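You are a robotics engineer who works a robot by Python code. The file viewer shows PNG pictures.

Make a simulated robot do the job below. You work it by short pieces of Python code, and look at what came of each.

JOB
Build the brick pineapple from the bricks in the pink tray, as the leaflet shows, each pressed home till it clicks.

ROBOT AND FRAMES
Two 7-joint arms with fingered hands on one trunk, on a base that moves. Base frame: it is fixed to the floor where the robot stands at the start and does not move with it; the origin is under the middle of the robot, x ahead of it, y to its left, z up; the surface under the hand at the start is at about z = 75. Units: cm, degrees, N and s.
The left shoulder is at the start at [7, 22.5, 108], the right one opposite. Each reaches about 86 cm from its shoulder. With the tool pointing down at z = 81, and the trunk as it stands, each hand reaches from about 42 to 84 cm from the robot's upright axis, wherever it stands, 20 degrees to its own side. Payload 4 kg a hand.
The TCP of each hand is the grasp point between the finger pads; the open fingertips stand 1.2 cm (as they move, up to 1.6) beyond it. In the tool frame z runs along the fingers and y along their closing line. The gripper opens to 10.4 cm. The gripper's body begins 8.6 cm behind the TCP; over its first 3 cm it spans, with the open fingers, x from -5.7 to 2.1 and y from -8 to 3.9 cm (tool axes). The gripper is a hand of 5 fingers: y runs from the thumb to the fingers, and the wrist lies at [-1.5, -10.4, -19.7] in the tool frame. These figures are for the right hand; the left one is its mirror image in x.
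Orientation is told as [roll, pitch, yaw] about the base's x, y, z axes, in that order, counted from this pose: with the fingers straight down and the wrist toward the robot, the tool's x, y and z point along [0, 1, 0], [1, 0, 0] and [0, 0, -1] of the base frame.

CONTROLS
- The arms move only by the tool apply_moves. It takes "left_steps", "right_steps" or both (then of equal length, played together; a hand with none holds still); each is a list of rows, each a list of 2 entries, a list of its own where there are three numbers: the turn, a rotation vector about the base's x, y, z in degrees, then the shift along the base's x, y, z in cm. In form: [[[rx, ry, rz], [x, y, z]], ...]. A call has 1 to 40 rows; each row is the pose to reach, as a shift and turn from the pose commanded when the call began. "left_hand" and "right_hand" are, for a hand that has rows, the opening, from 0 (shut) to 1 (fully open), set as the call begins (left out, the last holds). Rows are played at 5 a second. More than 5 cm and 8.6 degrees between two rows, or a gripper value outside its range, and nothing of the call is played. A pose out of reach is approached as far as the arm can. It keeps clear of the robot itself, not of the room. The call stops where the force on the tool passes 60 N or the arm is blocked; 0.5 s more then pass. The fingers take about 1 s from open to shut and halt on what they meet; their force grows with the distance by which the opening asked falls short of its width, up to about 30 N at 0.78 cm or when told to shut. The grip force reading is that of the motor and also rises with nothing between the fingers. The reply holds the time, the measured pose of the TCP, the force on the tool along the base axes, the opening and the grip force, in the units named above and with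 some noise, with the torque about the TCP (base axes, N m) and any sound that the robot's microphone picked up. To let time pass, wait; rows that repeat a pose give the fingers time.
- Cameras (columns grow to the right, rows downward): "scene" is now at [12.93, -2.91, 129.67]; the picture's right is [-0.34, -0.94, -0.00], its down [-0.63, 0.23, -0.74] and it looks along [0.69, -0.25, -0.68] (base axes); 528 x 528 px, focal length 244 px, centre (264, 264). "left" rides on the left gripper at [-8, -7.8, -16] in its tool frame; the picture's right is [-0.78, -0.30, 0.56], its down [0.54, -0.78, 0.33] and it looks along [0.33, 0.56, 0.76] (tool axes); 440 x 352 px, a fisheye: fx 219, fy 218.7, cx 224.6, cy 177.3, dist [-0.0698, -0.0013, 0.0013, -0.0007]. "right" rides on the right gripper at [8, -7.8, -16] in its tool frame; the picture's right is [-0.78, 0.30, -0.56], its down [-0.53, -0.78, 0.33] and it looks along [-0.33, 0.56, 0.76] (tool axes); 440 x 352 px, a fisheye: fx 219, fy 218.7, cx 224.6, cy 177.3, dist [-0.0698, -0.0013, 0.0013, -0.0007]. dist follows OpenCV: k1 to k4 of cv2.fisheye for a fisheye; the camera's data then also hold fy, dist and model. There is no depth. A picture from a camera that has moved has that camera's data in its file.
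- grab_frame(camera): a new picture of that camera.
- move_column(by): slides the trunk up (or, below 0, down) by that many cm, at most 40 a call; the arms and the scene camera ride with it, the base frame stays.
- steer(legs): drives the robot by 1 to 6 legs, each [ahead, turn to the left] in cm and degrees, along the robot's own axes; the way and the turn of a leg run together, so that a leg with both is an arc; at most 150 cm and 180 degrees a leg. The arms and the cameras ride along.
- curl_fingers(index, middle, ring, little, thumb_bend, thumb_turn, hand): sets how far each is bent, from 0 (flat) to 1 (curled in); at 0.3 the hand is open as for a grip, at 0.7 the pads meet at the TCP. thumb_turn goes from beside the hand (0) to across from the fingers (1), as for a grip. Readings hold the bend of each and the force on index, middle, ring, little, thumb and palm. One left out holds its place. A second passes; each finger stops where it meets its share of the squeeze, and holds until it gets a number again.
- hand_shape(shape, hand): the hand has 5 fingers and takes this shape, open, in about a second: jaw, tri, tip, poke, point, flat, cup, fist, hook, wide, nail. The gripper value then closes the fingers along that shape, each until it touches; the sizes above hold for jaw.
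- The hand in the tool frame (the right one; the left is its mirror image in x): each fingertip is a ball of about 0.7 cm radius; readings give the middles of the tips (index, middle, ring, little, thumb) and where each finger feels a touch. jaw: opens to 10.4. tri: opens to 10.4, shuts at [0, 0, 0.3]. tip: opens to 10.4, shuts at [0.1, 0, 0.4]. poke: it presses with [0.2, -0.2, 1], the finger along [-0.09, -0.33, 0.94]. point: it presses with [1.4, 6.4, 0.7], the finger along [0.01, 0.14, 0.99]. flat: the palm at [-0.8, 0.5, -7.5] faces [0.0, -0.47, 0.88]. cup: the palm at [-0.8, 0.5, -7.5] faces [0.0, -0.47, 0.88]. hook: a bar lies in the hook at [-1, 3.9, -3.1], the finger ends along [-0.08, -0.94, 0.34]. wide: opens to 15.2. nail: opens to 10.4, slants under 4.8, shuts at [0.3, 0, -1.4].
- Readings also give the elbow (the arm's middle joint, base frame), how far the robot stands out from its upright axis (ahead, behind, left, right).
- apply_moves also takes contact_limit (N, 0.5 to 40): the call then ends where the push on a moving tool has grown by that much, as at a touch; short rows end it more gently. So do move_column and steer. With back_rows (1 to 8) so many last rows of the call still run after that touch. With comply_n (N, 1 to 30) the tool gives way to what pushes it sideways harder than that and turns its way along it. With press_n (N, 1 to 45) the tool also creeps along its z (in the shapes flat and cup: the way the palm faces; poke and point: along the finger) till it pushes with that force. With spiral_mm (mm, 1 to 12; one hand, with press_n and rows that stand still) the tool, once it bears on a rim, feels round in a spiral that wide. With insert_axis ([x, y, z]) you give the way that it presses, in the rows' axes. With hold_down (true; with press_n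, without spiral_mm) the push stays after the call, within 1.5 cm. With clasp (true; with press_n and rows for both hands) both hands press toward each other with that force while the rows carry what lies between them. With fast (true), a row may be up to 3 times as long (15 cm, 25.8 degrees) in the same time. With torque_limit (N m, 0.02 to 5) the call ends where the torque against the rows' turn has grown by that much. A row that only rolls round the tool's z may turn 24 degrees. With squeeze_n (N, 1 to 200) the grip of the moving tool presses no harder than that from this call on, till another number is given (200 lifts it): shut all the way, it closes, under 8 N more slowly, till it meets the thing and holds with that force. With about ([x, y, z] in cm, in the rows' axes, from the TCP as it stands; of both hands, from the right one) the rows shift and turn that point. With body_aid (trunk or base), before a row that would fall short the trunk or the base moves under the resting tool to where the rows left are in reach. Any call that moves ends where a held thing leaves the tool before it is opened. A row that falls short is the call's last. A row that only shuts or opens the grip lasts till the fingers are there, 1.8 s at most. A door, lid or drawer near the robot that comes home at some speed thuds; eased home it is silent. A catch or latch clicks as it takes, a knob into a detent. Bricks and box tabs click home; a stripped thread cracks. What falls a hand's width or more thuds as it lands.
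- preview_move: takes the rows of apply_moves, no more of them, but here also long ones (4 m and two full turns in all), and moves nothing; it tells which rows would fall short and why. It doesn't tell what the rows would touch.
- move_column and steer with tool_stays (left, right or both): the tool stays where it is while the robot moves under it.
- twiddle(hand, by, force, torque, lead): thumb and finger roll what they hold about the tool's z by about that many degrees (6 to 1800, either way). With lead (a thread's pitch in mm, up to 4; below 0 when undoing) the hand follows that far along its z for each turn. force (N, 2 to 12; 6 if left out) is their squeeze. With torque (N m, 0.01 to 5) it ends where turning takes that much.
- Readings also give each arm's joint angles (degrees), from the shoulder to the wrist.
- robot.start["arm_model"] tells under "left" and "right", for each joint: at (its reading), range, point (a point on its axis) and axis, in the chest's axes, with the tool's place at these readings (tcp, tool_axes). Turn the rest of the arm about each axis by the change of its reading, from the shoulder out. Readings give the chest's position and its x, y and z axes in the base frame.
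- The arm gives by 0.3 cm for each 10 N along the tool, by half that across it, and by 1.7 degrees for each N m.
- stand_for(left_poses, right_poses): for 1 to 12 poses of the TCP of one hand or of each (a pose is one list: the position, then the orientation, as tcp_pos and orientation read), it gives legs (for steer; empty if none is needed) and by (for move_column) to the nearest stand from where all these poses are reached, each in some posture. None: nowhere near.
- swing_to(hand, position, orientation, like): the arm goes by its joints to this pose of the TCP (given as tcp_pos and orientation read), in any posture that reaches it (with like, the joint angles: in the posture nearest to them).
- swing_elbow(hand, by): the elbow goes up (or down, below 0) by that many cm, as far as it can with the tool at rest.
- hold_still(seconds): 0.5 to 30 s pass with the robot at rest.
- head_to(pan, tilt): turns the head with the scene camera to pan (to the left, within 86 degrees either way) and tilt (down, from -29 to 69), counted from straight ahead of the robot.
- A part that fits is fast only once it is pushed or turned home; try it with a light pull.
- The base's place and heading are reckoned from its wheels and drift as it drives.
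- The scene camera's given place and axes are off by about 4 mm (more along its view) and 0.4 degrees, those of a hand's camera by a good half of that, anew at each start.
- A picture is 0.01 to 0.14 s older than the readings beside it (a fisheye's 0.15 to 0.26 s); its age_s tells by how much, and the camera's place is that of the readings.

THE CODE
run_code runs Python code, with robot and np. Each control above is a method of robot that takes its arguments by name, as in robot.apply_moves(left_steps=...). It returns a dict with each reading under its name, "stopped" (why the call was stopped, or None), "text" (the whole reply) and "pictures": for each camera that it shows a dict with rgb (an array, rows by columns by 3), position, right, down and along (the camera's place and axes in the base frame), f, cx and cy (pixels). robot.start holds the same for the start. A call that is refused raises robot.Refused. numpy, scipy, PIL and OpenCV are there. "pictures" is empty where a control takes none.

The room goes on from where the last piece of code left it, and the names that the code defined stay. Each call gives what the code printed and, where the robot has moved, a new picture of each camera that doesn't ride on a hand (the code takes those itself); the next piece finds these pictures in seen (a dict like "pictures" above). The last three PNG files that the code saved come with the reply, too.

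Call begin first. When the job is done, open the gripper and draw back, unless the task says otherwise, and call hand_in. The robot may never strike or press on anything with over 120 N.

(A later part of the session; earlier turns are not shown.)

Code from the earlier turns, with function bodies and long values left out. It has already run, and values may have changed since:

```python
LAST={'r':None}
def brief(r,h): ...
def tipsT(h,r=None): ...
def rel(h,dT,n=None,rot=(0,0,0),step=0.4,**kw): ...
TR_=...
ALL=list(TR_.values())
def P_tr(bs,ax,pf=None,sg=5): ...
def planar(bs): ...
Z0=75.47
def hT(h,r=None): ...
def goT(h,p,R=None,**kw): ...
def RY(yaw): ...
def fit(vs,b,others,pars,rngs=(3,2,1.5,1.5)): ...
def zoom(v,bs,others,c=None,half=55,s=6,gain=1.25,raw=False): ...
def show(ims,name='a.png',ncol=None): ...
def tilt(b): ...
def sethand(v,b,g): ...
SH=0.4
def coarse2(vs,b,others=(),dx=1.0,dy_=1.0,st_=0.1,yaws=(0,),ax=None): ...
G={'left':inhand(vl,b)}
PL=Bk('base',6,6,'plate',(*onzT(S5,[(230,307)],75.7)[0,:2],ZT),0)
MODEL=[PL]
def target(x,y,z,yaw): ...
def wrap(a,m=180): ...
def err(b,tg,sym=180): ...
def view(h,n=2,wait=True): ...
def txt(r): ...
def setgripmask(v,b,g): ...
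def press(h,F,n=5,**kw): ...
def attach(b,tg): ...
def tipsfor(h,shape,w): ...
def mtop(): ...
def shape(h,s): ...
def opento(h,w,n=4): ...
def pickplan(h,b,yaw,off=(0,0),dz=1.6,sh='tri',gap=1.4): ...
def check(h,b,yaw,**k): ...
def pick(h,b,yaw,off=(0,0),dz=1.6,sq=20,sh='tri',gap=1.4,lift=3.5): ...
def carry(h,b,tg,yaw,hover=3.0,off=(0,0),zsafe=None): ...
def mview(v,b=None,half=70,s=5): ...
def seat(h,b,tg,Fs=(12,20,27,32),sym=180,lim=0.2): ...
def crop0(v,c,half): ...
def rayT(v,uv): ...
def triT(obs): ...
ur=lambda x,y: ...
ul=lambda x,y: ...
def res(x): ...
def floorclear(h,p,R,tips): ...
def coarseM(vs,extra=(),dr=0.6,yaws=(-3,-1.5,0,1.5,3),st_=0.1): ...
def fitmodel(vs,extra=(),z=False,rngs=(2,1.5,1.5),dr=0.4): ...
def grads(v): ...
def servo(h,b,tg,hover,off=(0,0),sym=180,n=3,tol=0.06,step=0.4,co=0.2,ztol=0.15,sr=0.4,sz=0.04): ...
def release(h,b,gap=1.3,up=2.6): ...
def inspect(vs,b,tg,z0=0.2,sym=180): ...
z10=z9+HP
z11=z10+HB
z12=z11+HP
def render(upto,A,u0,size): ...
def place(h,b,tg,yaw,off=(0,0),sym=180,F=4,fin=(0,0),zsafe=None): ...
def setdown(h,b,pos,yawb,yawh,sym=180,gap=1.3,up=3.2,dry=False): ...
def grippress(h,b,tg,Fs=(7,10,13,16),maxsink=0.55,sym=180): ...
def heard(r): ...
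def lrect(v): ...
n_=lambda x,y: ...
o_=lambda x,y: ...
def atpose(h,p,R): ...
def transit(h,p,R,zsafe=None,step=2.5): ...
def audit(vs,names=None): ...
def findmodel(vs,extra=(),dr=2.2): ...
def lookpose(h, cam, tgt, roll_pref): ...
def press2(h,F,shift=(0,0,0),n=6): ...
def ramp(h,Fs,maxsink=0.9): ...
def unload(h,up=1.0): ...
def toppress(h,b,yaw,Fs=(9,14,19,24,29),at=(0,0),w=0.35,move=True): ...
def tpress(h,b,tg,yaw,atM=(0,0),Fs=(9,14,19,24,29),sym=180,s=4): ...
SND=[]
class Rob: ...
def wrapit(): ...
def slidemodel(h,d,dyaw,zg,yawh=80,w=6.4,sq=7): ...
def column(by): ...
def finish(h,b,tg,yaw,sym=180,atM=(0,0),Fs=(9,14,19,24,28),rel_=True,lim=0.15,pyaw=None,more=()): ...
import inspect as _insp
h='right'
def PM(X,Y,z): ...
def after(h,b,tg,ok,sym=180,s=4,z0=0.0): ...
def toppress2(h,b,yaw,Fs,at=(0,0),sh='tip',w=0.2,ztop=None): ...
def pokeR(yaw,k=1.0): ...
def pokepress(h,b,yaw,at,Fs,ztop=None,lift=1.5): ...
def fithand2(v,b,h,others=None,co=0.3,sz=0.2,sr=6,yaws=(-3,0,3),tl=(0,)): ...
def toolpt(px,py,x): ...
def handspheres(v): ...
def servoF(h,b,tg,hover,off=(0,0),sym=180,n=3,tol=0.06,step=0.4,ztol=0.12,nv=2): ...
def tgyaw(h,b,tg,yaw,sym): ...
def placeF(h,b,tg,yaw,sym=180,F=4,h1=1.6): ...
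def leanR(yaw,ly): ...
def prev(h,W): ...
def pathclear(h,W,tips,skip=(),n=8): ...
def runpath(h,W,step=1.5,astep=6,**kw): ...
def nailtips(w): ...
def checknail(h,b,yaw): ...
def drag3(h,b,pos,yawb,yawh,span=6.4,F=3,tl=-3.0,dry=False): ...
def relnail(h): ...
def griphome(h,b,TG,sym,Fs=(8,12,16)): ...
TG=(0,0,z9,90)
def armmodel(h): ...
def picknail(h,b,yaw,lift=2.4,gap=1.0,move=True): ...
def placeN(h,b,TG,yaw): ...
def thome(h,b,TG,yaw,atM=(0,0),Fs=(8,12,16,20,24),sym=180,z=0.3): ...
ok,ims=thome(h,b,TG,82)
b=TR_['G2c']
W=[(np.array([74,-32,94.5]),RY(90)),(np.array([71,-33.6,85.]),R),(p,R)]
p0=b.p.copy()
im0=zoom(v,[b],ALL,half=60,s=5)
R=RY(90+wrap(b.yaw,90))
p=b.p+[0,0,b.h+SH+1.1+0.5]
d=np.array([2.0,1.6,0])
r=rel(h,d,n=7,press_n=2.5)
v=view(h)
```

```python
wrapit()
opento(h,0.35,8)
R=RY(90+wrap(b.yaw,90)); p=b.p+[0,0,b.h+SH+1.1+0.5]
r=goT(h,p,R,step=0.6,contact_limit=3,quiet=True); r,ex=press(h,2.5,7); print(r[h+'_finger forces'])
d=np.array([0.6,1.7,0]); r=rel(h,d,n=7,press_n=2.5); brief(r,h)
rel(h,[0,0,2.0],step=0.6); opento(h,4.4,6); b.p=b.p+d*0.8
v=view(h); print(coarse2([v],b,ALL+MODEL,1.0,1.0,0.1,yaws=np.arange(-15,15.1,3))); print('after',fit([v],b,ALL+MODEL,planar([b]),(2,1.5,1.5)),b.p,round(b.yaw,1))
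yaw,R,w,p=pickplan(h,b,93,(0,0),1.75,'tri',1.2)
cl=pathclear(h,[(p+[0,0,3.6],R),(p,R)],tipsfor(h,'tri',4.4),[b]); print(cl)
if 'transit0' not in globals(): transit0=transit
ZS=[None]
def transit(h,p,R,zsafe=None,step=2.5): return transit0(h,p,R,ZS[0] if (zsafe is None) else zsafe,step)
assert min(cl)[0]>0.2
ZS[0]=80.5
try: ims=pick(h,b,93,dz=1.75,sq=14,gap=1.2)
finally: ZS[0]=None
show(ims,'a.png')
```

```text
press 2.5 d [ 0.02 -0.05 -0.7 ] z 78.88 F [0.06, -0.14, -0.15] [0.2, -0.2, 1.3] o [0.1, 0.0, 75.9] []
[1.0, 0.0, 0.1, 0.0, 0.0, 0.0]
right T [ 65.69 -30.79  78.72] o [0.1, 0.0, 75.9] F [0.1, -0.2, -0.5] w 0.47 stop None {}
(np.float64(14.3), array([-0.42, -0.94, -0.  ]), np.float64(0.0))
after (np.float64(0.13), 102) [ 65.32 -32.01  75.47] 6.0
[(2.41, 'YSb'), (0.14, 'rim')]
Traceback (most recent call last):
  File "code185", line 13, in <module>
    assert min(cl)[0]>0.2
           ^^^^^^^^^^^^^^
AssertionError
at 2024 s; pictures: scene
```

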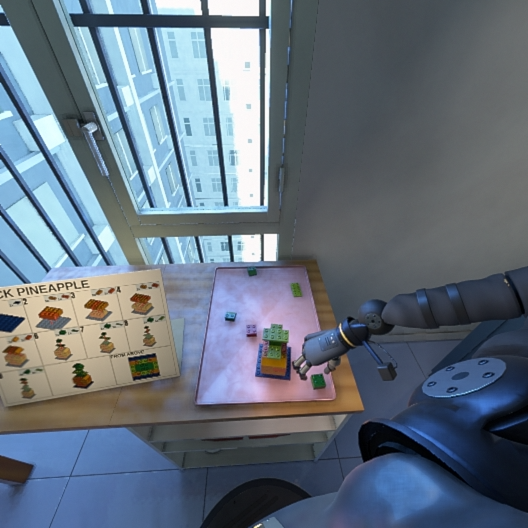

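```python
wrapit()
ZS[0]=80.5
try: ims=pick(h,b,93,off=(0,0.1),dz=1.8,sq=14,gap=1.0)
finally: ZS[0]=None
show(ims,'a.png')
```

```text
look (np.float64(0.15), 90) [-0.02 -0.01  0.  ] 5.8 open 4.11
gripped (np.float64(0.28), 57) [-0.09 -0.14  1.82] yaw off -1.3 w 2.66 [5.9, 6.6, 0.0, 0.0, 12.7, 0.0]
inhand (np.float64(0.15), 51) [-0.13 -0.15  1.81] tilt [ 0.19 -1.16] yaw 4.64
at 2034 s; pictures: scene, a.png
```

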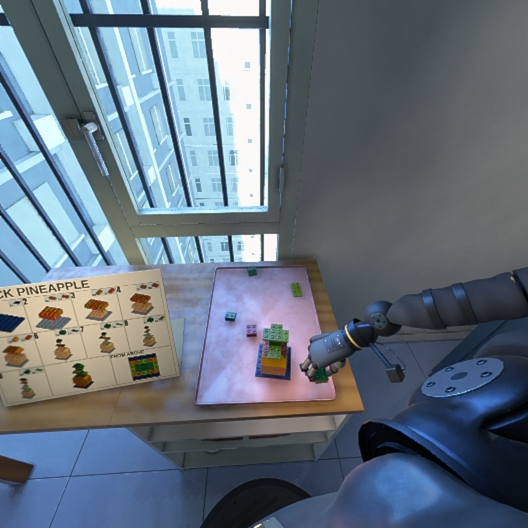

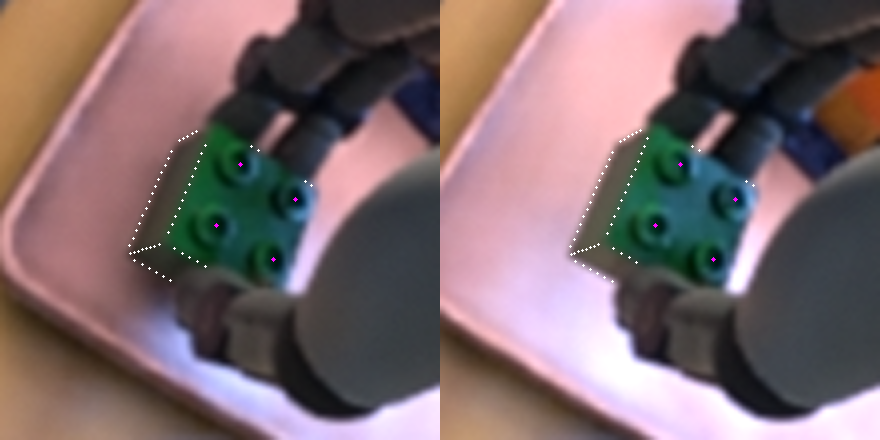

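```python
wrapit()
if 'fitmodel0' not in globals(): fitmodel0=fitmodel
def fitmodel(vs,extra=(),z=False,rngs=(2,1.5,1.5),dr=0.4):
    p0=PL.p.copy(); y0=PL.yaw
    s0=fitmodel0(vs,extra,z,rngs,dr); p1=PL.p.copy()
    top=[x for x in MODEL if x.p[2]>Z0+10.5]
    s=fit(vs,top,MODEL+list(extra),[P_tr(MODEL,(1,0,0),None,1),P_tr(MODEL,(0,1,0),None,1)],(1.5,1.5))
    if s is None or np.linalg.norm(PL.p-p1)>0.2:
        d=p1-PL.p
        for x in MODEL: x.p=x.p+d
        print('  top fit rejected',s,-d); return s0
    return (float(s[0]),s[1],s0[0][0],(PL.p-p1)[:2].round(2).tolist()),PL.p-p0,round(float(wrap(PL.yaw-y0)),2)
W=[(np.array([71,-33.6,85.]),RY(93)),(np.array([74,-32,94.5]),RY(88))]
print(pathclear(h,W,tipsfor(h,'tri',3.2))); runpath(h,W,step=1.8)
TG=tgyaw(h,b,(0,0,z10,0),82,90); print(TG)
ims=placeF(h,b,TG,82,90); armmodel(h)
show(ims,'a.png',2)
```

```text
[(3.93, 'L4a'), (4.33, 'L4a')]
(0, 0, 14.080000000000002, -180.0)
servoF m (0.35, 153, 0.54, [0.02, 0.01]) [ 0.04 -0.01] 0.0 tilt [-0.11 -1.05] | err(model) [ 0.02  0.04 -1.66] 0.3
servoF m (0.31, 149, 0.62, [0.03, -0.01]) [-0.06 -0.05] 0.13 tilt [-0.12 -1.02] | err(model) [ 0.04  0.05 -1.06] -0.1
servoF m (0.32, 148, 0.59, [0.02, -0.01]) [ 0.   -0.01] 0.01 tilt [-0.12 -1.02] | err(model) [ 0.04  0.06 -1.06] -0.1
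servoF m (0.44, 147, 0.56, [0.02, 0.01]) [-0.04 -0.09] 0.0 tilt [-0.13 -1.02] | err(model) [-0.01  0.06 -0.62] -0.1
servoF m (0.46, 140, 0.59, [0.02, 0.01]) [0.04 0.06] 0.15 tilt [-0.11 -1.02] | err(model) [ 0.01 -0.05 -0.61] 0.0
press 4 d [-0.11  0.17 -0.46] z 91.61 F [0.39, -0.19, 1.89] [-0.9, -0.2, 3.4] o [0.2, 0.0, 64.1] []
servoF m (0.29, 141, 0.52, [0.02, 0.01]) [-0.07  0.01] -0.21 tilt [-0.09 -1.13] | err(model) [ 0.07  0.04 -0.24] -0.1
forearm axis to model 22.5 elbow [ 62.49 -60.25 115.29] q [32.5, 79.0, -48.3, 129.5, 79.3, -47.7, -10.1]
at 2046 s; pictures: scene, a.png
```

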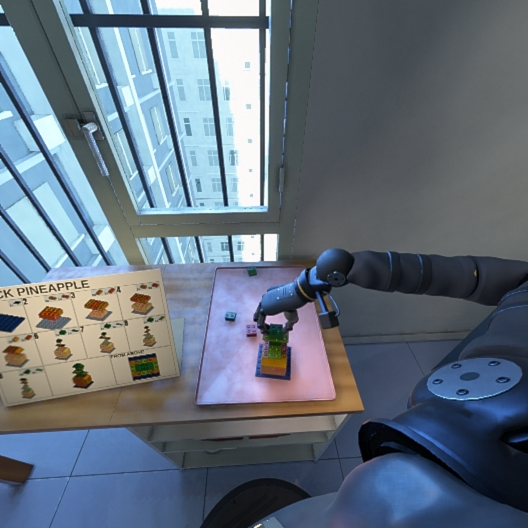

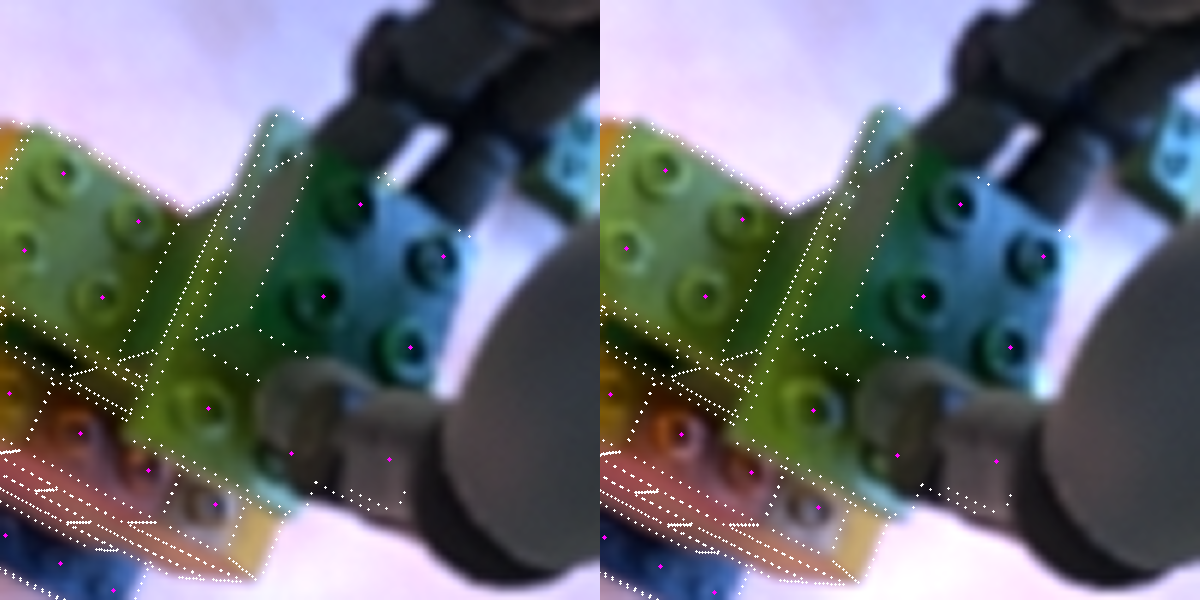

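```python
wrapit()
ok,ims,v1=griphome(h,b,TG,90,Fs=(8,12,15))
if not ok:
    e,ey=err(b,TG,90)
    if np.linalg.norm(e[:2])<0.2 and abs(e[2])<0.5 and np.abs(tilt(b)).max()<5:
        ok,im=thome(h,b,TG,82,sym=90); ims+=im
show(ims,'a.png')
```

```text
press 8 d [ 0.01 -0.01 -0.06] z 91.55 F [0.42, -0.19, 6.59] [0.5, 1.4, 5.9] o [0.2, 0.0, 64.1] []
   >> heard click at 2048.2 in apply_moves
press 12 d [ 0.04  0.   -0.39] z 91.16 F [0.38, -0.32, 8.16] [1.2, -0.9, 9.8] o [0.2, -0.1, 64.1] ['heard: click']
inspect m ((0.43, 145, 0.61, [0.03, 0.0]), array([-0.1 , -0.06,  0.  ]), 0.16) b (np.float64(0.29), 72) offset(model) [-0.08 -0.   -0.  ] tilt [ 0.43 -1.34] dyaw -0.9
True [(2048.2, 'apply_moves', 'click')]
at 2056 s; pictures: scene, a.png
```

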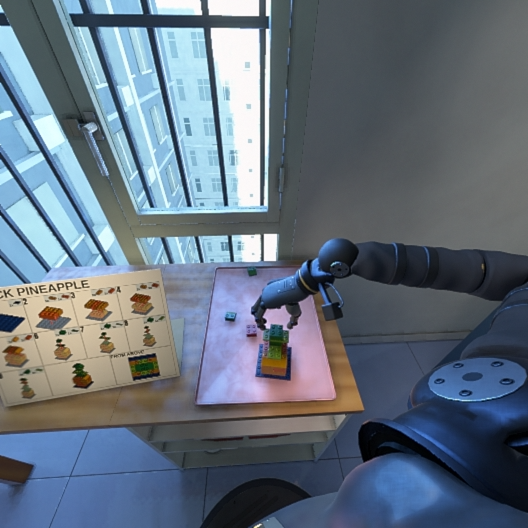

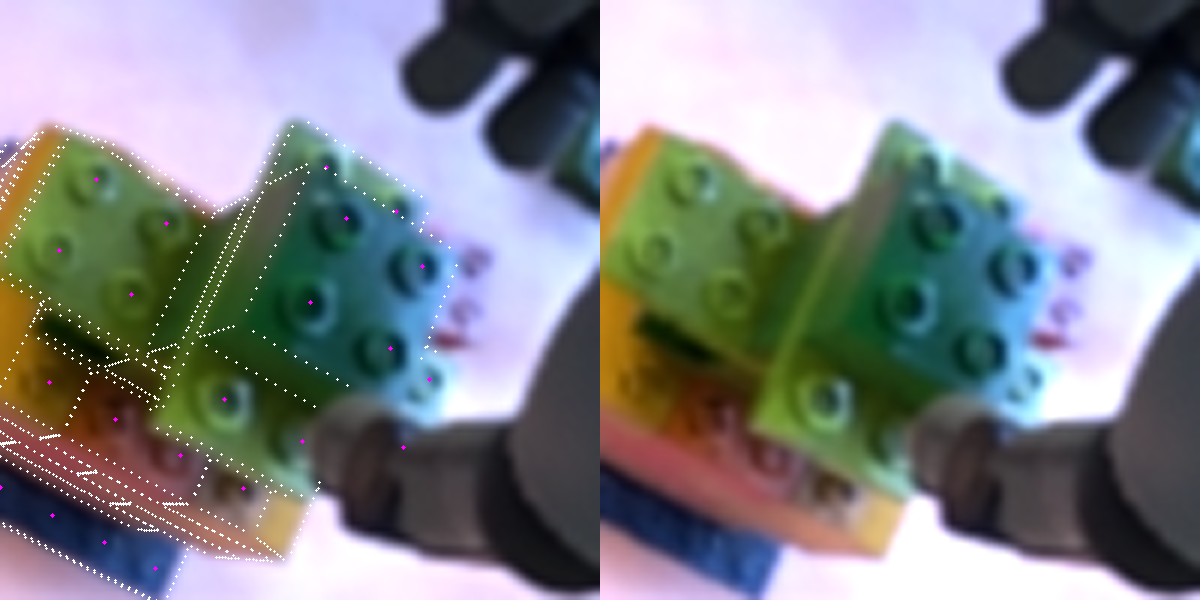

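```python
wrapit()
def dragpoke(h,b,at,d,yaw,F=2.5,ztop=None,dry=False,zs=None):
    R=pokeR(yaw); tip=np.array([0.24,0.05,0.3]); d=np.array([d[0],d[1],0.])
    top_=b.W(np.array([[at[0],at[1],b.h+SH if ztop is None else ztop]]))[0]; p=top_+[0,0,0.7+0.45]-R@tip
    p0,R0=hT(h); zz=max(mtop()+4.2,p0[2]) if zs is None else zs
    W=[(np.array([p0[0],p0[1],zz]),R0),(np.array([p[0],p[1],zz]),R),(p+[0,0,2.5],R),(p-[0,0,0.6],R),(p+d-[0,0,0.6],R)]
    print(prev(h,W)[:220],pathclear(h,W,tipsfor(h,'poke',0),[b]))
    if dry: return
    runpath(h,W[:1]); shape(h,'poke'); runpath(h,W[1:3],step=2.2,astep=7); armmodel(h)
    v=view(h); p0=b.p.copy(); coarse2([v],b,ALL+MODEL,0.4,0.4,0.1,yaws=(-3,0,3)); s=fit([v],b,ALL+MODEL,planar([b])); print('look',s,b.p-p0,round(b.yaw,1)); im0=zoom(v,[b],ALL,half=60,s=5)
    top_=b.W(np.array([[at[0],at[1],b.h+SH if ztop is None else ztop]]))[0]; p=top_+[0,0,0.7+0.45]-R@tip
    r=goT(h,p,R,step=0.6,contact_limit=3,quiet=True); r,ex=press(h,F,8); print(r[h+'_finger forces'],'tip',(tipsT(h)[0]-b.p)@b.R)
    r=rel(h,d,step=0.35,press_n=F); brief(r,h)
    rel(h,[0,0,3.0],step=0.6); b.p=b.p+d
    v=view(h); print(coarse2([v],b,ALL+MODEL,1.0,1.0,0.1,yaws=np.arange(-21,21.1,3))); print('after',fit([v],b,ALL+MODEL,planar([b]),(2,1.5,1.5)),b.p,round(b.yaw,1))
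    return [im0,zoom(v,[b],ALL,half=60,s=5)]
b=TR_['L4b']
dragpoke(h,b,(0,0),(-5,4),45,ztop=b.h+0.2,dry=True)
ims=dragpoke(h,b,(0,0),(-5,4),45,ztop=b.h+0.2)
show(ims,'a.png')
```

```text
every row is in reach [(1.48, 'G2c'), (3.61, 'G2c'), (5.67, 'rim'), (4.15, 'rim'), (4.38, 'rim')]
every row is in reach [(1.48, 'G2c'), (3.61, 'G2c'), (5.67, 'rim'), (4.15, 'rim'), (4.38, 'rim')]
forearm axis to model 26.3 elbow [ 62.51 -56.99 106.47] q [20.5, 63.3, -37.4, 73.3, 118.6, -23.1, -53.0]
look (np.float64(0.38), 101) [-0.08  0.13  0.  ] 5.6
press 2.5 d [-0.01  0.07 -0.63] z 77.02 F [-0.03, 0.16, 0.54] [0.3, -0.2, 1.3] o [5.4, -19.1, 24.9] []
[1.1, 0.0, 0.1, 0.0, 0.0, 0.0] tip [-0.   -0.06  1.32]
right T [ 93.16 -26.83  76.89] o [5.4, -19.3, 24.8] F [0.1, 0.4, 2.3] w 0.0 stop None {}
(np.float64(23.3), array([-0.08, -0.21, -0.  ]), np.float64(-3.0))
after (np.float64(0.25), 93) [ 92.95 -26.59  75.47] 2.9
at 2074 s; pictures: scene, a.png
```

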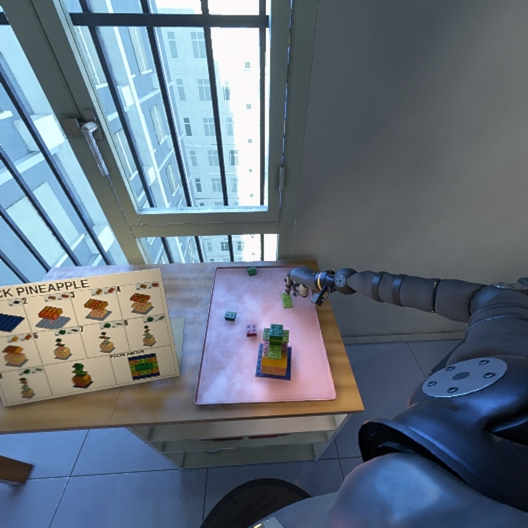

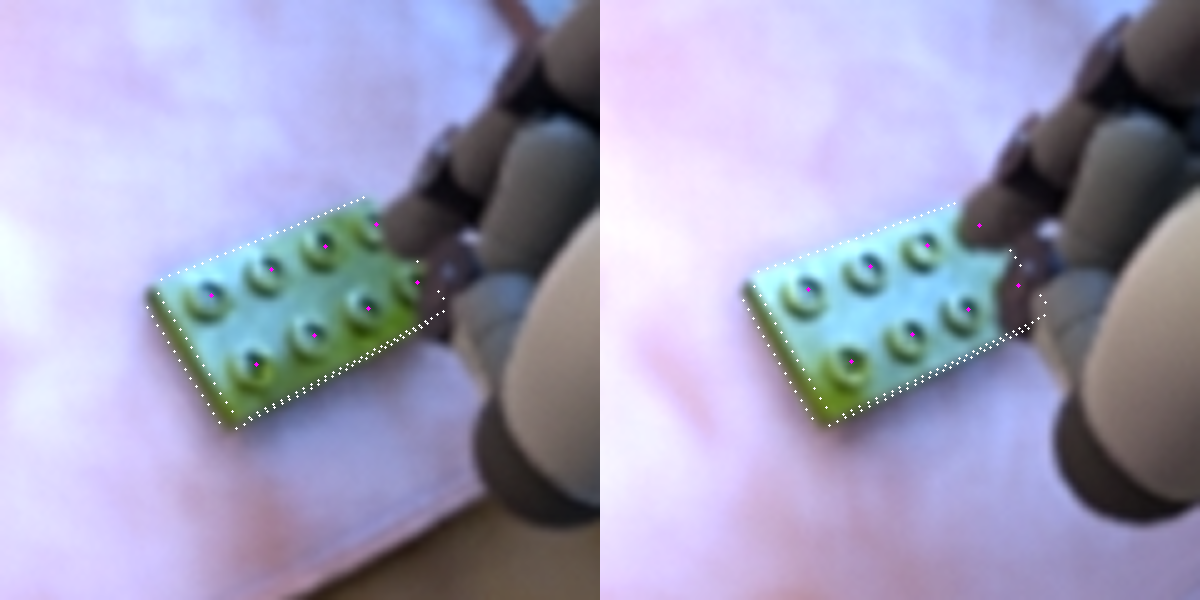

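```python
wrapit()
b=TR_['GSb']
dragpoke(h,b,(0,-1.0),(-13.5,-1.5),35,dry=True,zs=85)
ims=dragpoke(h,b,(0,-1.0),(-13.5,-1.5),35,zs=85)
show(ims,'a.png')
```

```text
every row is in reach [(3.07, 'L4b'), (7.62, 'L4b'), (4.45, 'rim'), (1.57, 'rim'), (2.78, 'rim')]
every row is in reach [(3.07, 'L4b'), (7.62, 'L4b'), (4.45, 'rim'), (1.57, 'rim'), (2.78, 'rim')]
forearm axis to model 18.1 elbow [ 70.92 -40.69 105.19] q [51.9, 37.9, -56.8, 47.5, 79.8, -20.3, -13.3]
look (np.float64(0.18), 85) [-0.27 -0.03  0.  ] 103.8
press 2.5 d [-0.03 -0.12 -0.48] z 78.48 F [0.02, 0.08, 0.9] [-0.4, 0.1, 2.9] o [5.3, -19.3, 14.8] []
[2.7, 0.1, 0.0, 0.1, 0.0, 0.0] tip [-0.05 -1.    2.81]
right T [ 94.82 -16.03  78.4 ] o [5.3, -19.4, 14.8] F [0.1, -0.2, 2.8] w 0.0 stop None {}
(np.float64(16.9), array([ 0.12, -0.07, -0.  ]), np.float64(3.0))
after (np.float64(0.2), 91) [ 93.94 -16.03  75.47] 108.7
at 2093 s; pictures: scene, a.png
```

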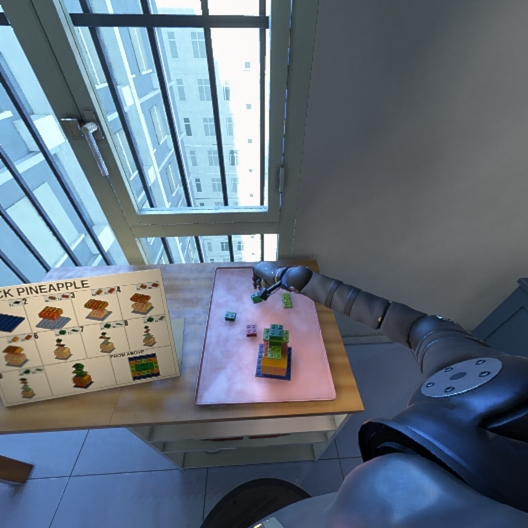

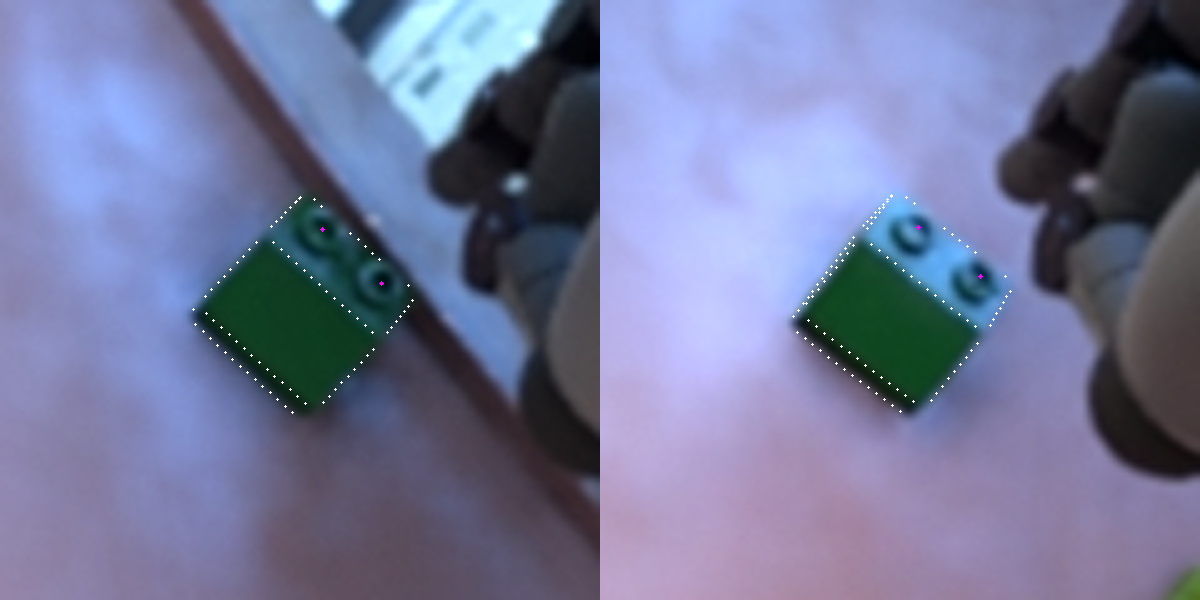

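```python
wrapit()
b=TR_['L4b']; TG=(0,0,z11,0)
rel(h,[0,0,3],step=1)
p,R=checknail(h,b,93)
W=[(np.array([93,-22,86.]),RY(70)),(p+[0,0,5.4],R)]
print(prev(h,W),pathclear(h,W,nailtips(4.2))); runpath(h,W,step=1.8)
ims=picknail(h,b,93,move=False)
pt,yt=target(*TG); print(prev(h,[(np.array([93,-26,94.2]),RY(90)),(pt+[0,0,2.2],RY(82)),(pt+[0,0,5.5],RY(82))]))
ims+=placeN(h,b,TG,82)
show(ims,'a.png',2)
```

```text
L4b 93 [(3.02, 'GSb'), (3.38, 'rim'), (10.43, 'R2')] every row is in reach
every row is in reach [(6.81, 'GSb'), (4.54, 'L4b')]
look (np.float64(0.4), 87) [0.18 0.05 0.  ] 3.1 4.17
press 3 d [-0.09 -0.04 -0.25] z 74.84 F [0.05, 0.2, 1.6] [0.6, 0.1, 2.5] o [0.0, -0.2, 73.6] []
[[ 93.02 -23.75  76.26]
 [ 93.35 -29.46  76.36]] [2.7, 0.0, 0.0, 0.0, 0.0, 0.0] [[0.5, 2.39, -0.73], None, None, None, None]
forearm axis to model 22.1 elbow [ 67.64 -47.66 103.68] q [40.0, 47.3, -45.3, 52.6, 101.1, -64.5, -82.5]
[6.0, 0.1, 0.0, 0.1, 6.2, 0.0] 2.77 [[0.06, 1.52, -1.07], None, None, None, [0.1, -1.64, -1.08]]
[4.4, 0.1, 0.0, 0.1, 4.4, 0.1] 2.75 None [[0.09, 1.53, -1.06], None, None, None, [0.14, -1.57, -0.95]]
  try -4 (np.float64(0.14), 54) [ 0.14 -0.1  -0.64] [-0.27 -3.73] 3.3
  try 0 (np.float64(0.12), 54) [ 0.15 -0.1  -0.63] [-0.18 -3.32] 3.5
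  try 4 (np.float64(0.11), 54) [ 0.15 -0.1  -0.63] [-0.24 -3.04] 3.6
every row is in reach
((0.5, 146, 0.69, [0.04, 0.0]), array([ 0.03, -0.03,  0.  ]), -0.29)
  try 0 (np.float64(0.18), 64) [ 0.16 -0.26 -0.6 ] [ -5.49 -13.48] -9.3
was [ 0.15 -0.1  -0.63]
forearm axis to model 22.4 elbow [ 62.14 -60.46 115.59] q [31.3, 80.0, -45.1, 131.3, 79.2, -49.1, -7.4]
servoF m (0.57, 143, 0.6, [0.03, 0.01]) [0.   0.01] 0.1 tilt [ -7.74 -12.33] | err(model) [-0.27 -0.23 -1.9 ] 1.0
servoF m (0.5, 137, 0.66, [0.02, -0.0]) [0.06 0.01] 0.16 tilt [ -7.53 -12.5 ] | err(model) [ 0.11 -0.01 -1.04] 0.1
servoF m (0.51, 135, 0.66, [0.02, -0.0]) [-0.  0.] 0.01 tilt [ -7.53 -12.5 ] | err(model) [ 0.12 -0.01 -1.04] 0.1
servoF m (0.65, 123, 0.58, [0.03, 0.02]) [0.03 0.04] -0.02 tilt [ -7.49 -12.47] | err(model) [-0.11 -0.07 -0.84] 0.1
servoF m (0.52, 122, 0.57, [0.03, 0.0]) [ 0.01 -0.01] 0.06 tilt [ -7.48 -12.47] | err(model) [ 0.05  0.05 -0.68] 0.1
press 2 d [-0.04  0.11 -0.23] z 91.36 F [-0.08, -0.07, 1.85] [0.6, -0.3, 2.2] o [0.0, 0.1, 63.5] []
[5.8, 0.0, 0.0, 0.0, 5.9, 0.0] [[-0.06, 1.47, -0.89], None, None, None, [-0.18, -1.66, -0.85]]
((0.43, 123, 0.67, [0.03, 0.0]), array([-0.09, -0.  ,  0.  ]), -0.02)
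  try 0 (np.float64(0.17), 63) [ 0.15 -0.24 -0.63] [-3.9  -1.26] -6.8
ERR [ 0.08  0.1  -0.5 ] -1.263954733202354
at 2126 s; pictures: scene, a.png
```

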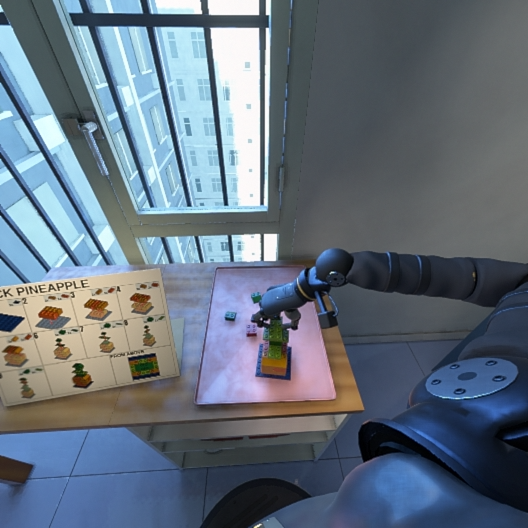

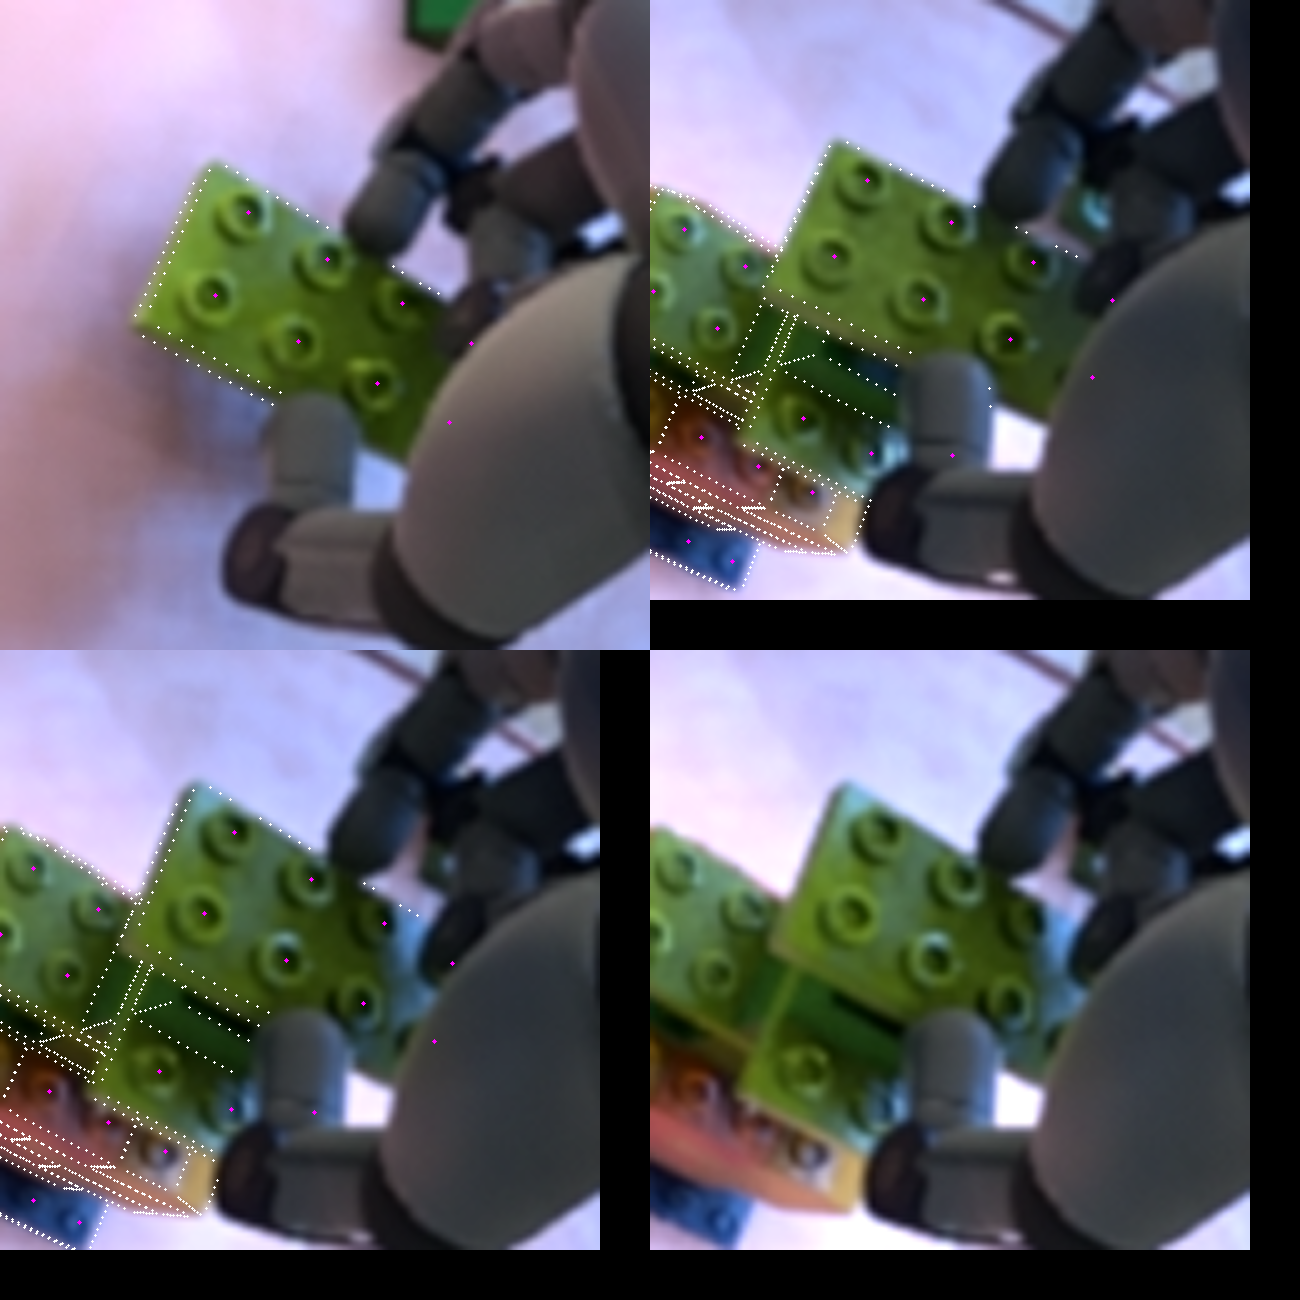

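```python
wrapit()
e,ey=err(b,TG)
rel(h,[0,0,0.15],n=1)
rel(h,[e[0],e[1],0],rot=(0,0,ey*0.8),n=2)
v=view(h,4); sethand(v,b,G[h]); print(fitmodel([v],[b]+ALL)); fithand2(v,b,h,tl=(0,),sz=0.05,co=0.2); e,ey=err(b,TG); print('ERR',e@PL.R,ey)
im0=mview(v,b,half=50,s=6)
if np.linalg.norm(e[:2])>0.07: rel(h,[e[0],e[1],0],n=2)
r,ex=press(h,2.5,6); print(r[h+'_finger forces'],r[h+'_touch'])
v=view(h,4); sethand(v,b,G[h]); print(fitmodel([v],[b]+ALL)); fithand2(v,b,h,tl=(0,),sz=0.05,co=0.2); e,ey=err(b,TG); print('ERR',e@PL.R,ey)
show([im0,mview(v,b,half=50,s=6),zoom(v,[b],[b],c=b.p,half=50,s=6,raw=True,gain=1.4)],'a.png')
```

```text
((0.69, 139, 0.62, [0.03, 0.01]), array([0.11, 0.05, 0.  ]), -0.07)
  try 0 (np.float64(0.21), 63) [ 0.21 -0.25 -0.6 ] [-3.82 -4.94] -9.4
ERR [-0.05 -0.04 -0.68] 1.2393018321855038
press 2.5 d [ 0.02 -0.06 -0.22] z 91.41 F [0.13, -0.45, 1.77] [0.1, 0.0, 3.3] o [0.0, 0.1, 62.6] []
[5.5, 0.0, 0.1, 0.1, 5.8, 0.0] [[-0.03, 1.49, -0.88], None, None, None, [0.05, -1.6, -0.79]]
((0.49, 130, 0.61, [0.02, 0.01]), array([-0.03, -0.02,  0.  ]), 0.02)
  try 0 (np.float64(0.11), 64) [ 0.23 -0.22 -0.59] [-3.03 -0.41] -9.2
ERR [-0.05  0.01 -0.5 ] 1.0644543506616628
at 2129 s; pictures: scene, a.png
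```

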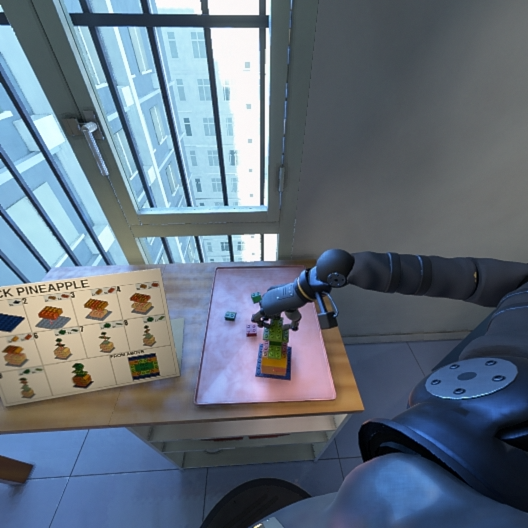

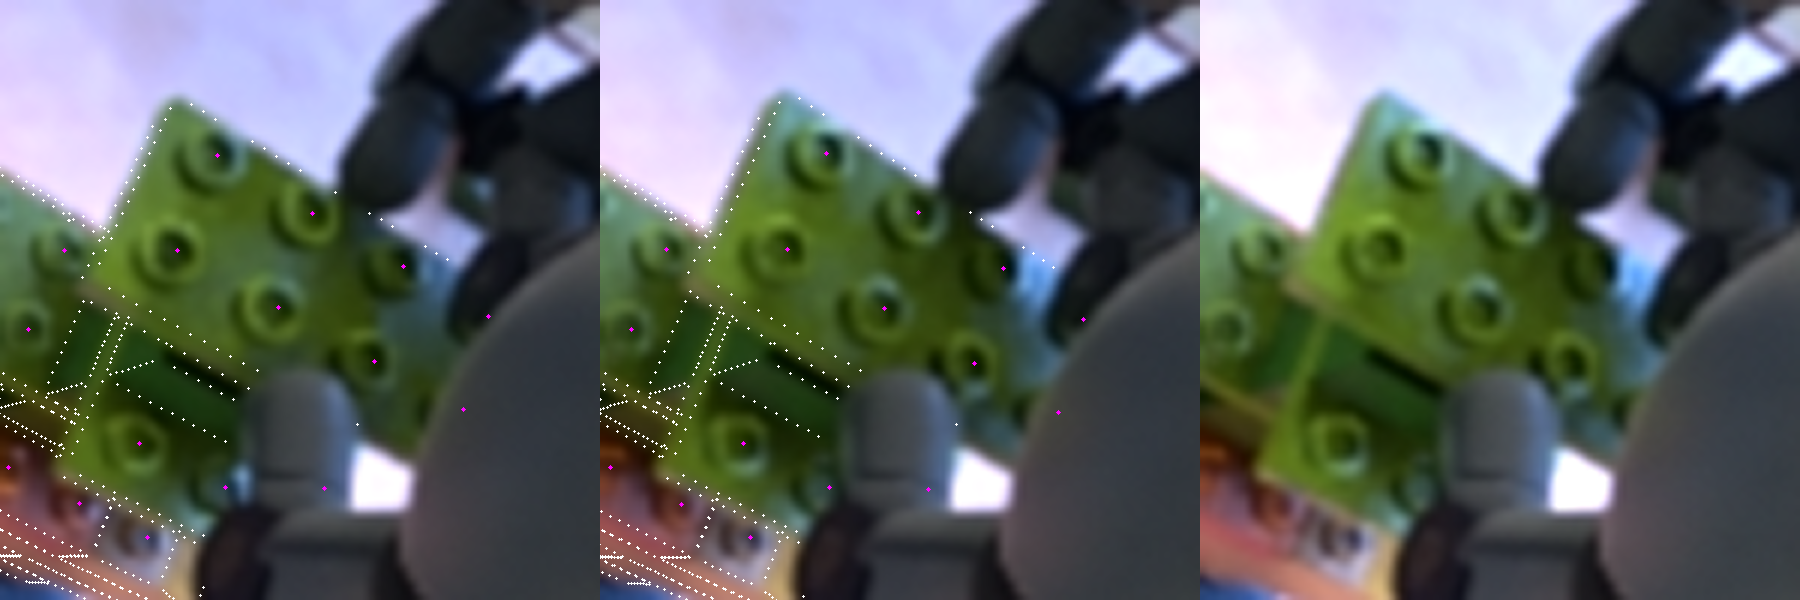

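```python
wrapit()
rel(h,[0,0,0],rot=(0,0,0.6),n=1)
ok=grippress(h,b,TG,Fs=(4,6),maxsink=0.4); print(LAST['r'][h+'_finger forces'],LAST['r'][h+'_touch'])
v=view(h,4); sethand(v,b,G[h]); print(fitmodel([v],[b]+ALL)); fithand2(v,b,h,tl=(0,),sz=0.05,co=0.2); e,ey=err(b,TG); print('ERR',e@PL.R,ey)
unload(h,0)
relnail(h)
v1=view(h,4); d=inspect([v1],b,TG,0.3)
show([mview(v1,b,half=50,s=6),zoom(v1,[b],[b],c=b.p,half=50,s=6,raw=True,gain=1.3)],'a.png')
```

```text
press 4 d [ 0.01  0.01 -0.01] z 91.4 F [0.34, -0.82, 3.54] [0.4, -0.4, 2.8] o [0.0, 0.1, 63.1] []
press 6 d [-0.    0.01 -0.04] z 91.36 F [0.33, -1.08, 5.08] [0.6, -1.8, 4.2] o [0.0, 0.1, 63.1] []
[6.9, 0.0, 0.0, 0.0, 7.5, 0.0] [[-0.04, 1.46, -0.86], None, None, None, [0.05, -1.55, -0.8]]
((0.48, 132, 0.53, [0.02, 0.03]), array([-0.02, -0.01,  0.  ]), 0.01)
  try 0 (np.float64(0.12), 62) [ 0.23 -0.2  -0.58] [-2.15  1.06] -8.3
ERR [-0.06  0.04 -0.46] 0.1620962260469696
3.71 [0.1, 0.1, 0.1, 0.0, 0.0, 0.0]
inspect m ((0.62, 159, 0.74, [0.05, -0.02]), array([-0.04,  0.  ,  0.  ]), -0.39) b (np.float64(0.39), 100) offset(model) [-0.03 -0.08  0.28] tilt [ 0.48 -1.1 ] dyaw 0.1
at 2144 s; pictures: scene, a.png
```

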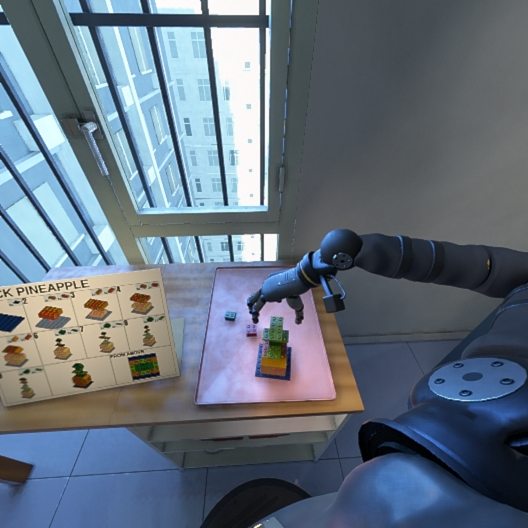

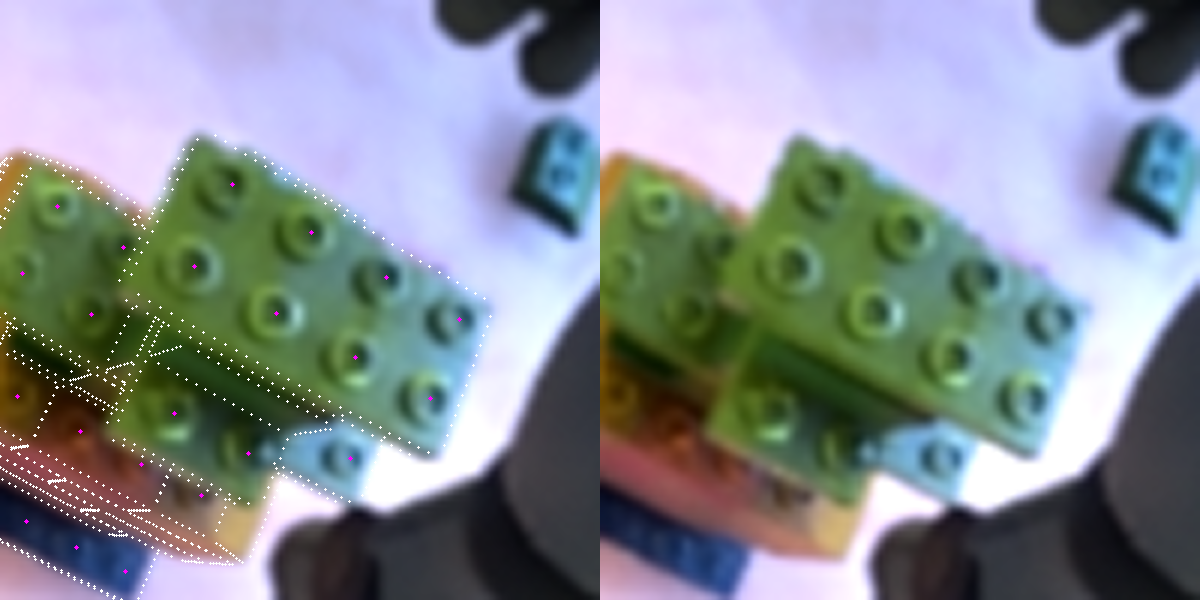

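```python
wrapit()
ok,ims=thome(h,b,TG,82)
armmodel(h); print(PL.p,PL.yaw)
show(ims,'a.png')
```

```text
press 4 d [ 0.06  0.03 -0.32] z 94.01 F(T) [0.39 0.48 3.23]  
  press 8 d [ 0.01  0.25 -0.29] z 93.72 F(T) [0.5  1.1  7.68]  
  press 12 d [ 0.04 -0.11 -0.1 ] z 93.62 F(T) [ 0.41 -0.76 11.12]  
  press 16 d [-0.    0.04 -0.01] z 93.61 F(T) [-0.84 -1.03 15.71]  
  press 20 d [-0.01 -0.04  0.  ] z 93.61 F(T) [ 0.5  -1.02 20.37]  
   >> heard click at 2162.3 in apply_moves
  press 24 d [ 0.05  0.24 -0.13] z 93.48 F(T) [-0.54  2.17 22.5 ] heard: click 
inspect m ((0.74, 164, 0.8, [0.06, -0.02]), array([ 0.06, -0.02,  0.  ]), 0.01) b (np.float64(0.32), 87) offset(model) [-0.05 -0.05 -0.16] tilt [0.9  0.43] dyaw 0.3
clicked
HOME [(2162.3, 'apply_moves', 'click')]
forearm axis to model 25.0 elbow [ 62.45 -60.7  116.22] q [34.5, 81.1, -41.3, 132.6, 84.4, -53.1, -7.0]
[ 71.43 -20.69  75.47] 171.46483708646048
at 2170 s; pictures: scene, a.png
```

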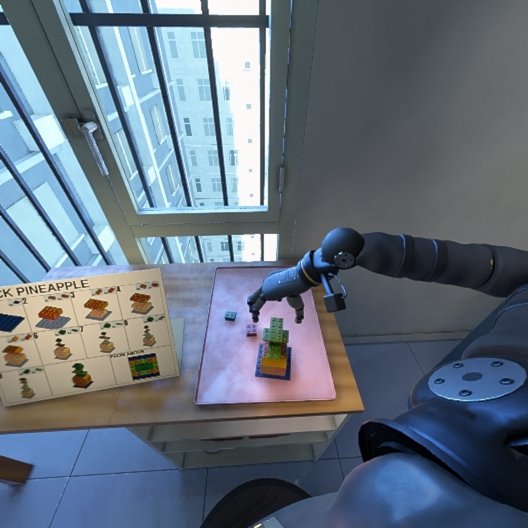

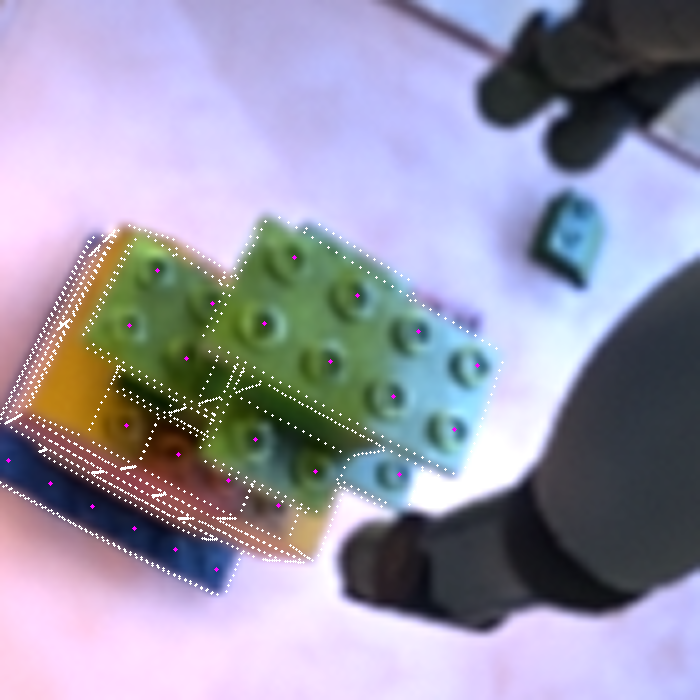

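```python
wrapit()
src=_insp.getsource(servoF).replace('s[0][0]<0.7','s[0][0]<0.95'); exec(src)
b=TR_['GSa']; TG=(-1,0,z12,90)
check(h,b,80,dz=1.45,off=(0.3,0),gap=1.3)
yaw,R,w,p=pickplan(h,b,80,(0.3,0),1.45,'tri',1.3)
print(pathclear(h,[(np.array([p[0],p[1],mtop()+4.2]),R),(p,R)],tipsfor(h,'tri',4.5),[b]))
opento(h,4.5)
ims=pick(h,b,80,off=(0.3,0),dz=1.45,sq=14,gap=1.3); armmodel(h)
show(ims,'a.png')
```

```text
GSa right 80 w 3.2 [(2.73, 'rim'), (3.09, 'L4b'), (3.21, 'R2')] every row is in reach
[(2.82, 'L4b'), (2.73, 'rim')]
look (np.float64(0.19), 100) [-0.01 -0.18  0.  ] -99.6 open 4.56
gripped (np.float64(0.25), 57) [-0.35 -0.11  1.44] yaw off 0.5 w 2.67 [6.5, 6.5, 0.1, 0.0, 12.9, 0.0]
inhand (np.float64(0.14), 54) [-0.3  -0.14  1.42] tilt [0.1  0.36] yaw -100.62
forearm axis to model 11.0 elbow [ 68.58 -43.24 102.07] q [42.8, 39.7, -51.1, 81.0, 72.5, -55.1, -28.5]
at 2186 s; pictures: scene, a.png
```

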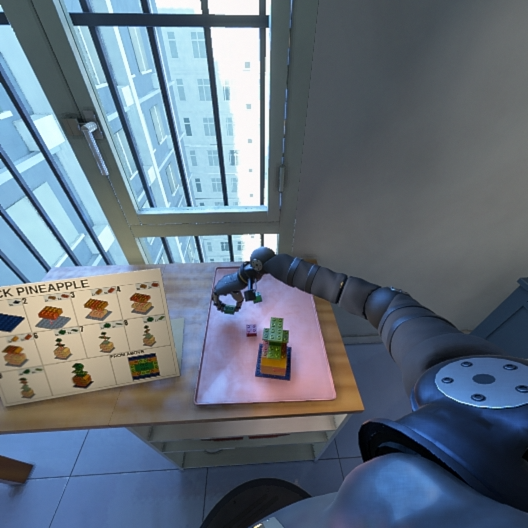

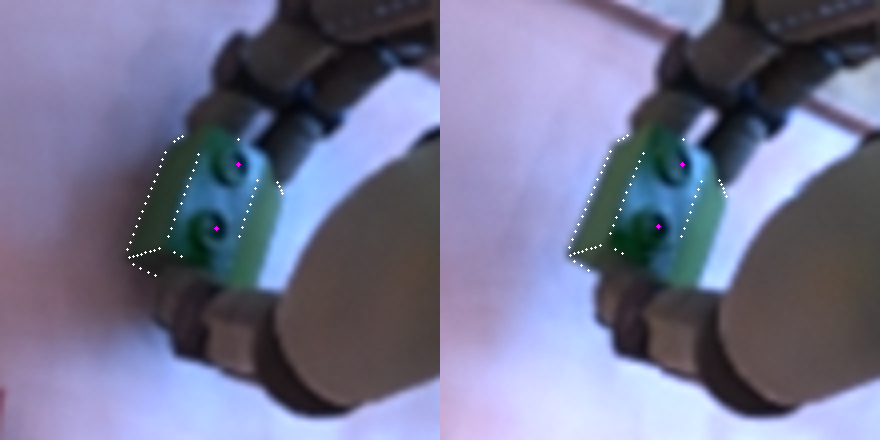

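```python
wrapit()
ims=placeF(h,b,TG,82,360); print(b.yaw,target(*TG)[1]); armmodel(h)
v=view(h,4); sethand(v,b,G[h]); setgripmask(v,b,G[h])
show(ims+[zoom(v,[b],[b],c=b.p,half=50,s=6,raw=True,gain=1.4)],'a.png')
```

```text
servoF m (0.41, 213, 0.66, [0.03, -0.02]) [-0.05  0.01] -0.04 tilt [0.24 0.1 ] | err(model) [ 0.05  0.04 -1.67] -0.0
servoF m (0.47, 218, 0.67, [0.03, -0.02]) [ 0.02 -0.06] 0.05 tilt [0.18 0.19] | err(model) [-0.01  0.09 -0.99] -0.1
servoF m (0.55, 229, 0.71, [0.03, -0.02]) [ 0. -0.] -0.06 tilt [0.17 0.19] | err(model) [-0.01  0.08 -0.99] -0.2
servoF m (0.45, 220, 0.61, [0.02, -0.01]) [-0.04  0.03] -0.05 tilt [0.17 0.15] | err(model) [-0.   -0.05 -0.7 ] -0.1
press 4 d [-0.07 -0.01 -0.4 ] z 93.83 F [0.08, -0.2, 2.06] [-0.4, -1.4, 5.0] o [0.1, -0.3, 63.6] []
servoF m (0.52, 212, 0.67, [0.02, -0.02]) [ 0.02 -0.03] 0.14 tilt [ 0.28 -0.02] | err(model) [-0.02  0.02 -0.3 ] -0.0
-98.46465912260757 261.5159372258768
forearm axis to model 22.8 elbow [ 62.04 -60.75 114.87] q [30.1, 79.0, -40.6, 128.7, 83.6, -51.5, -11.8]
at 2197 s; pictures: scene, a.png
```

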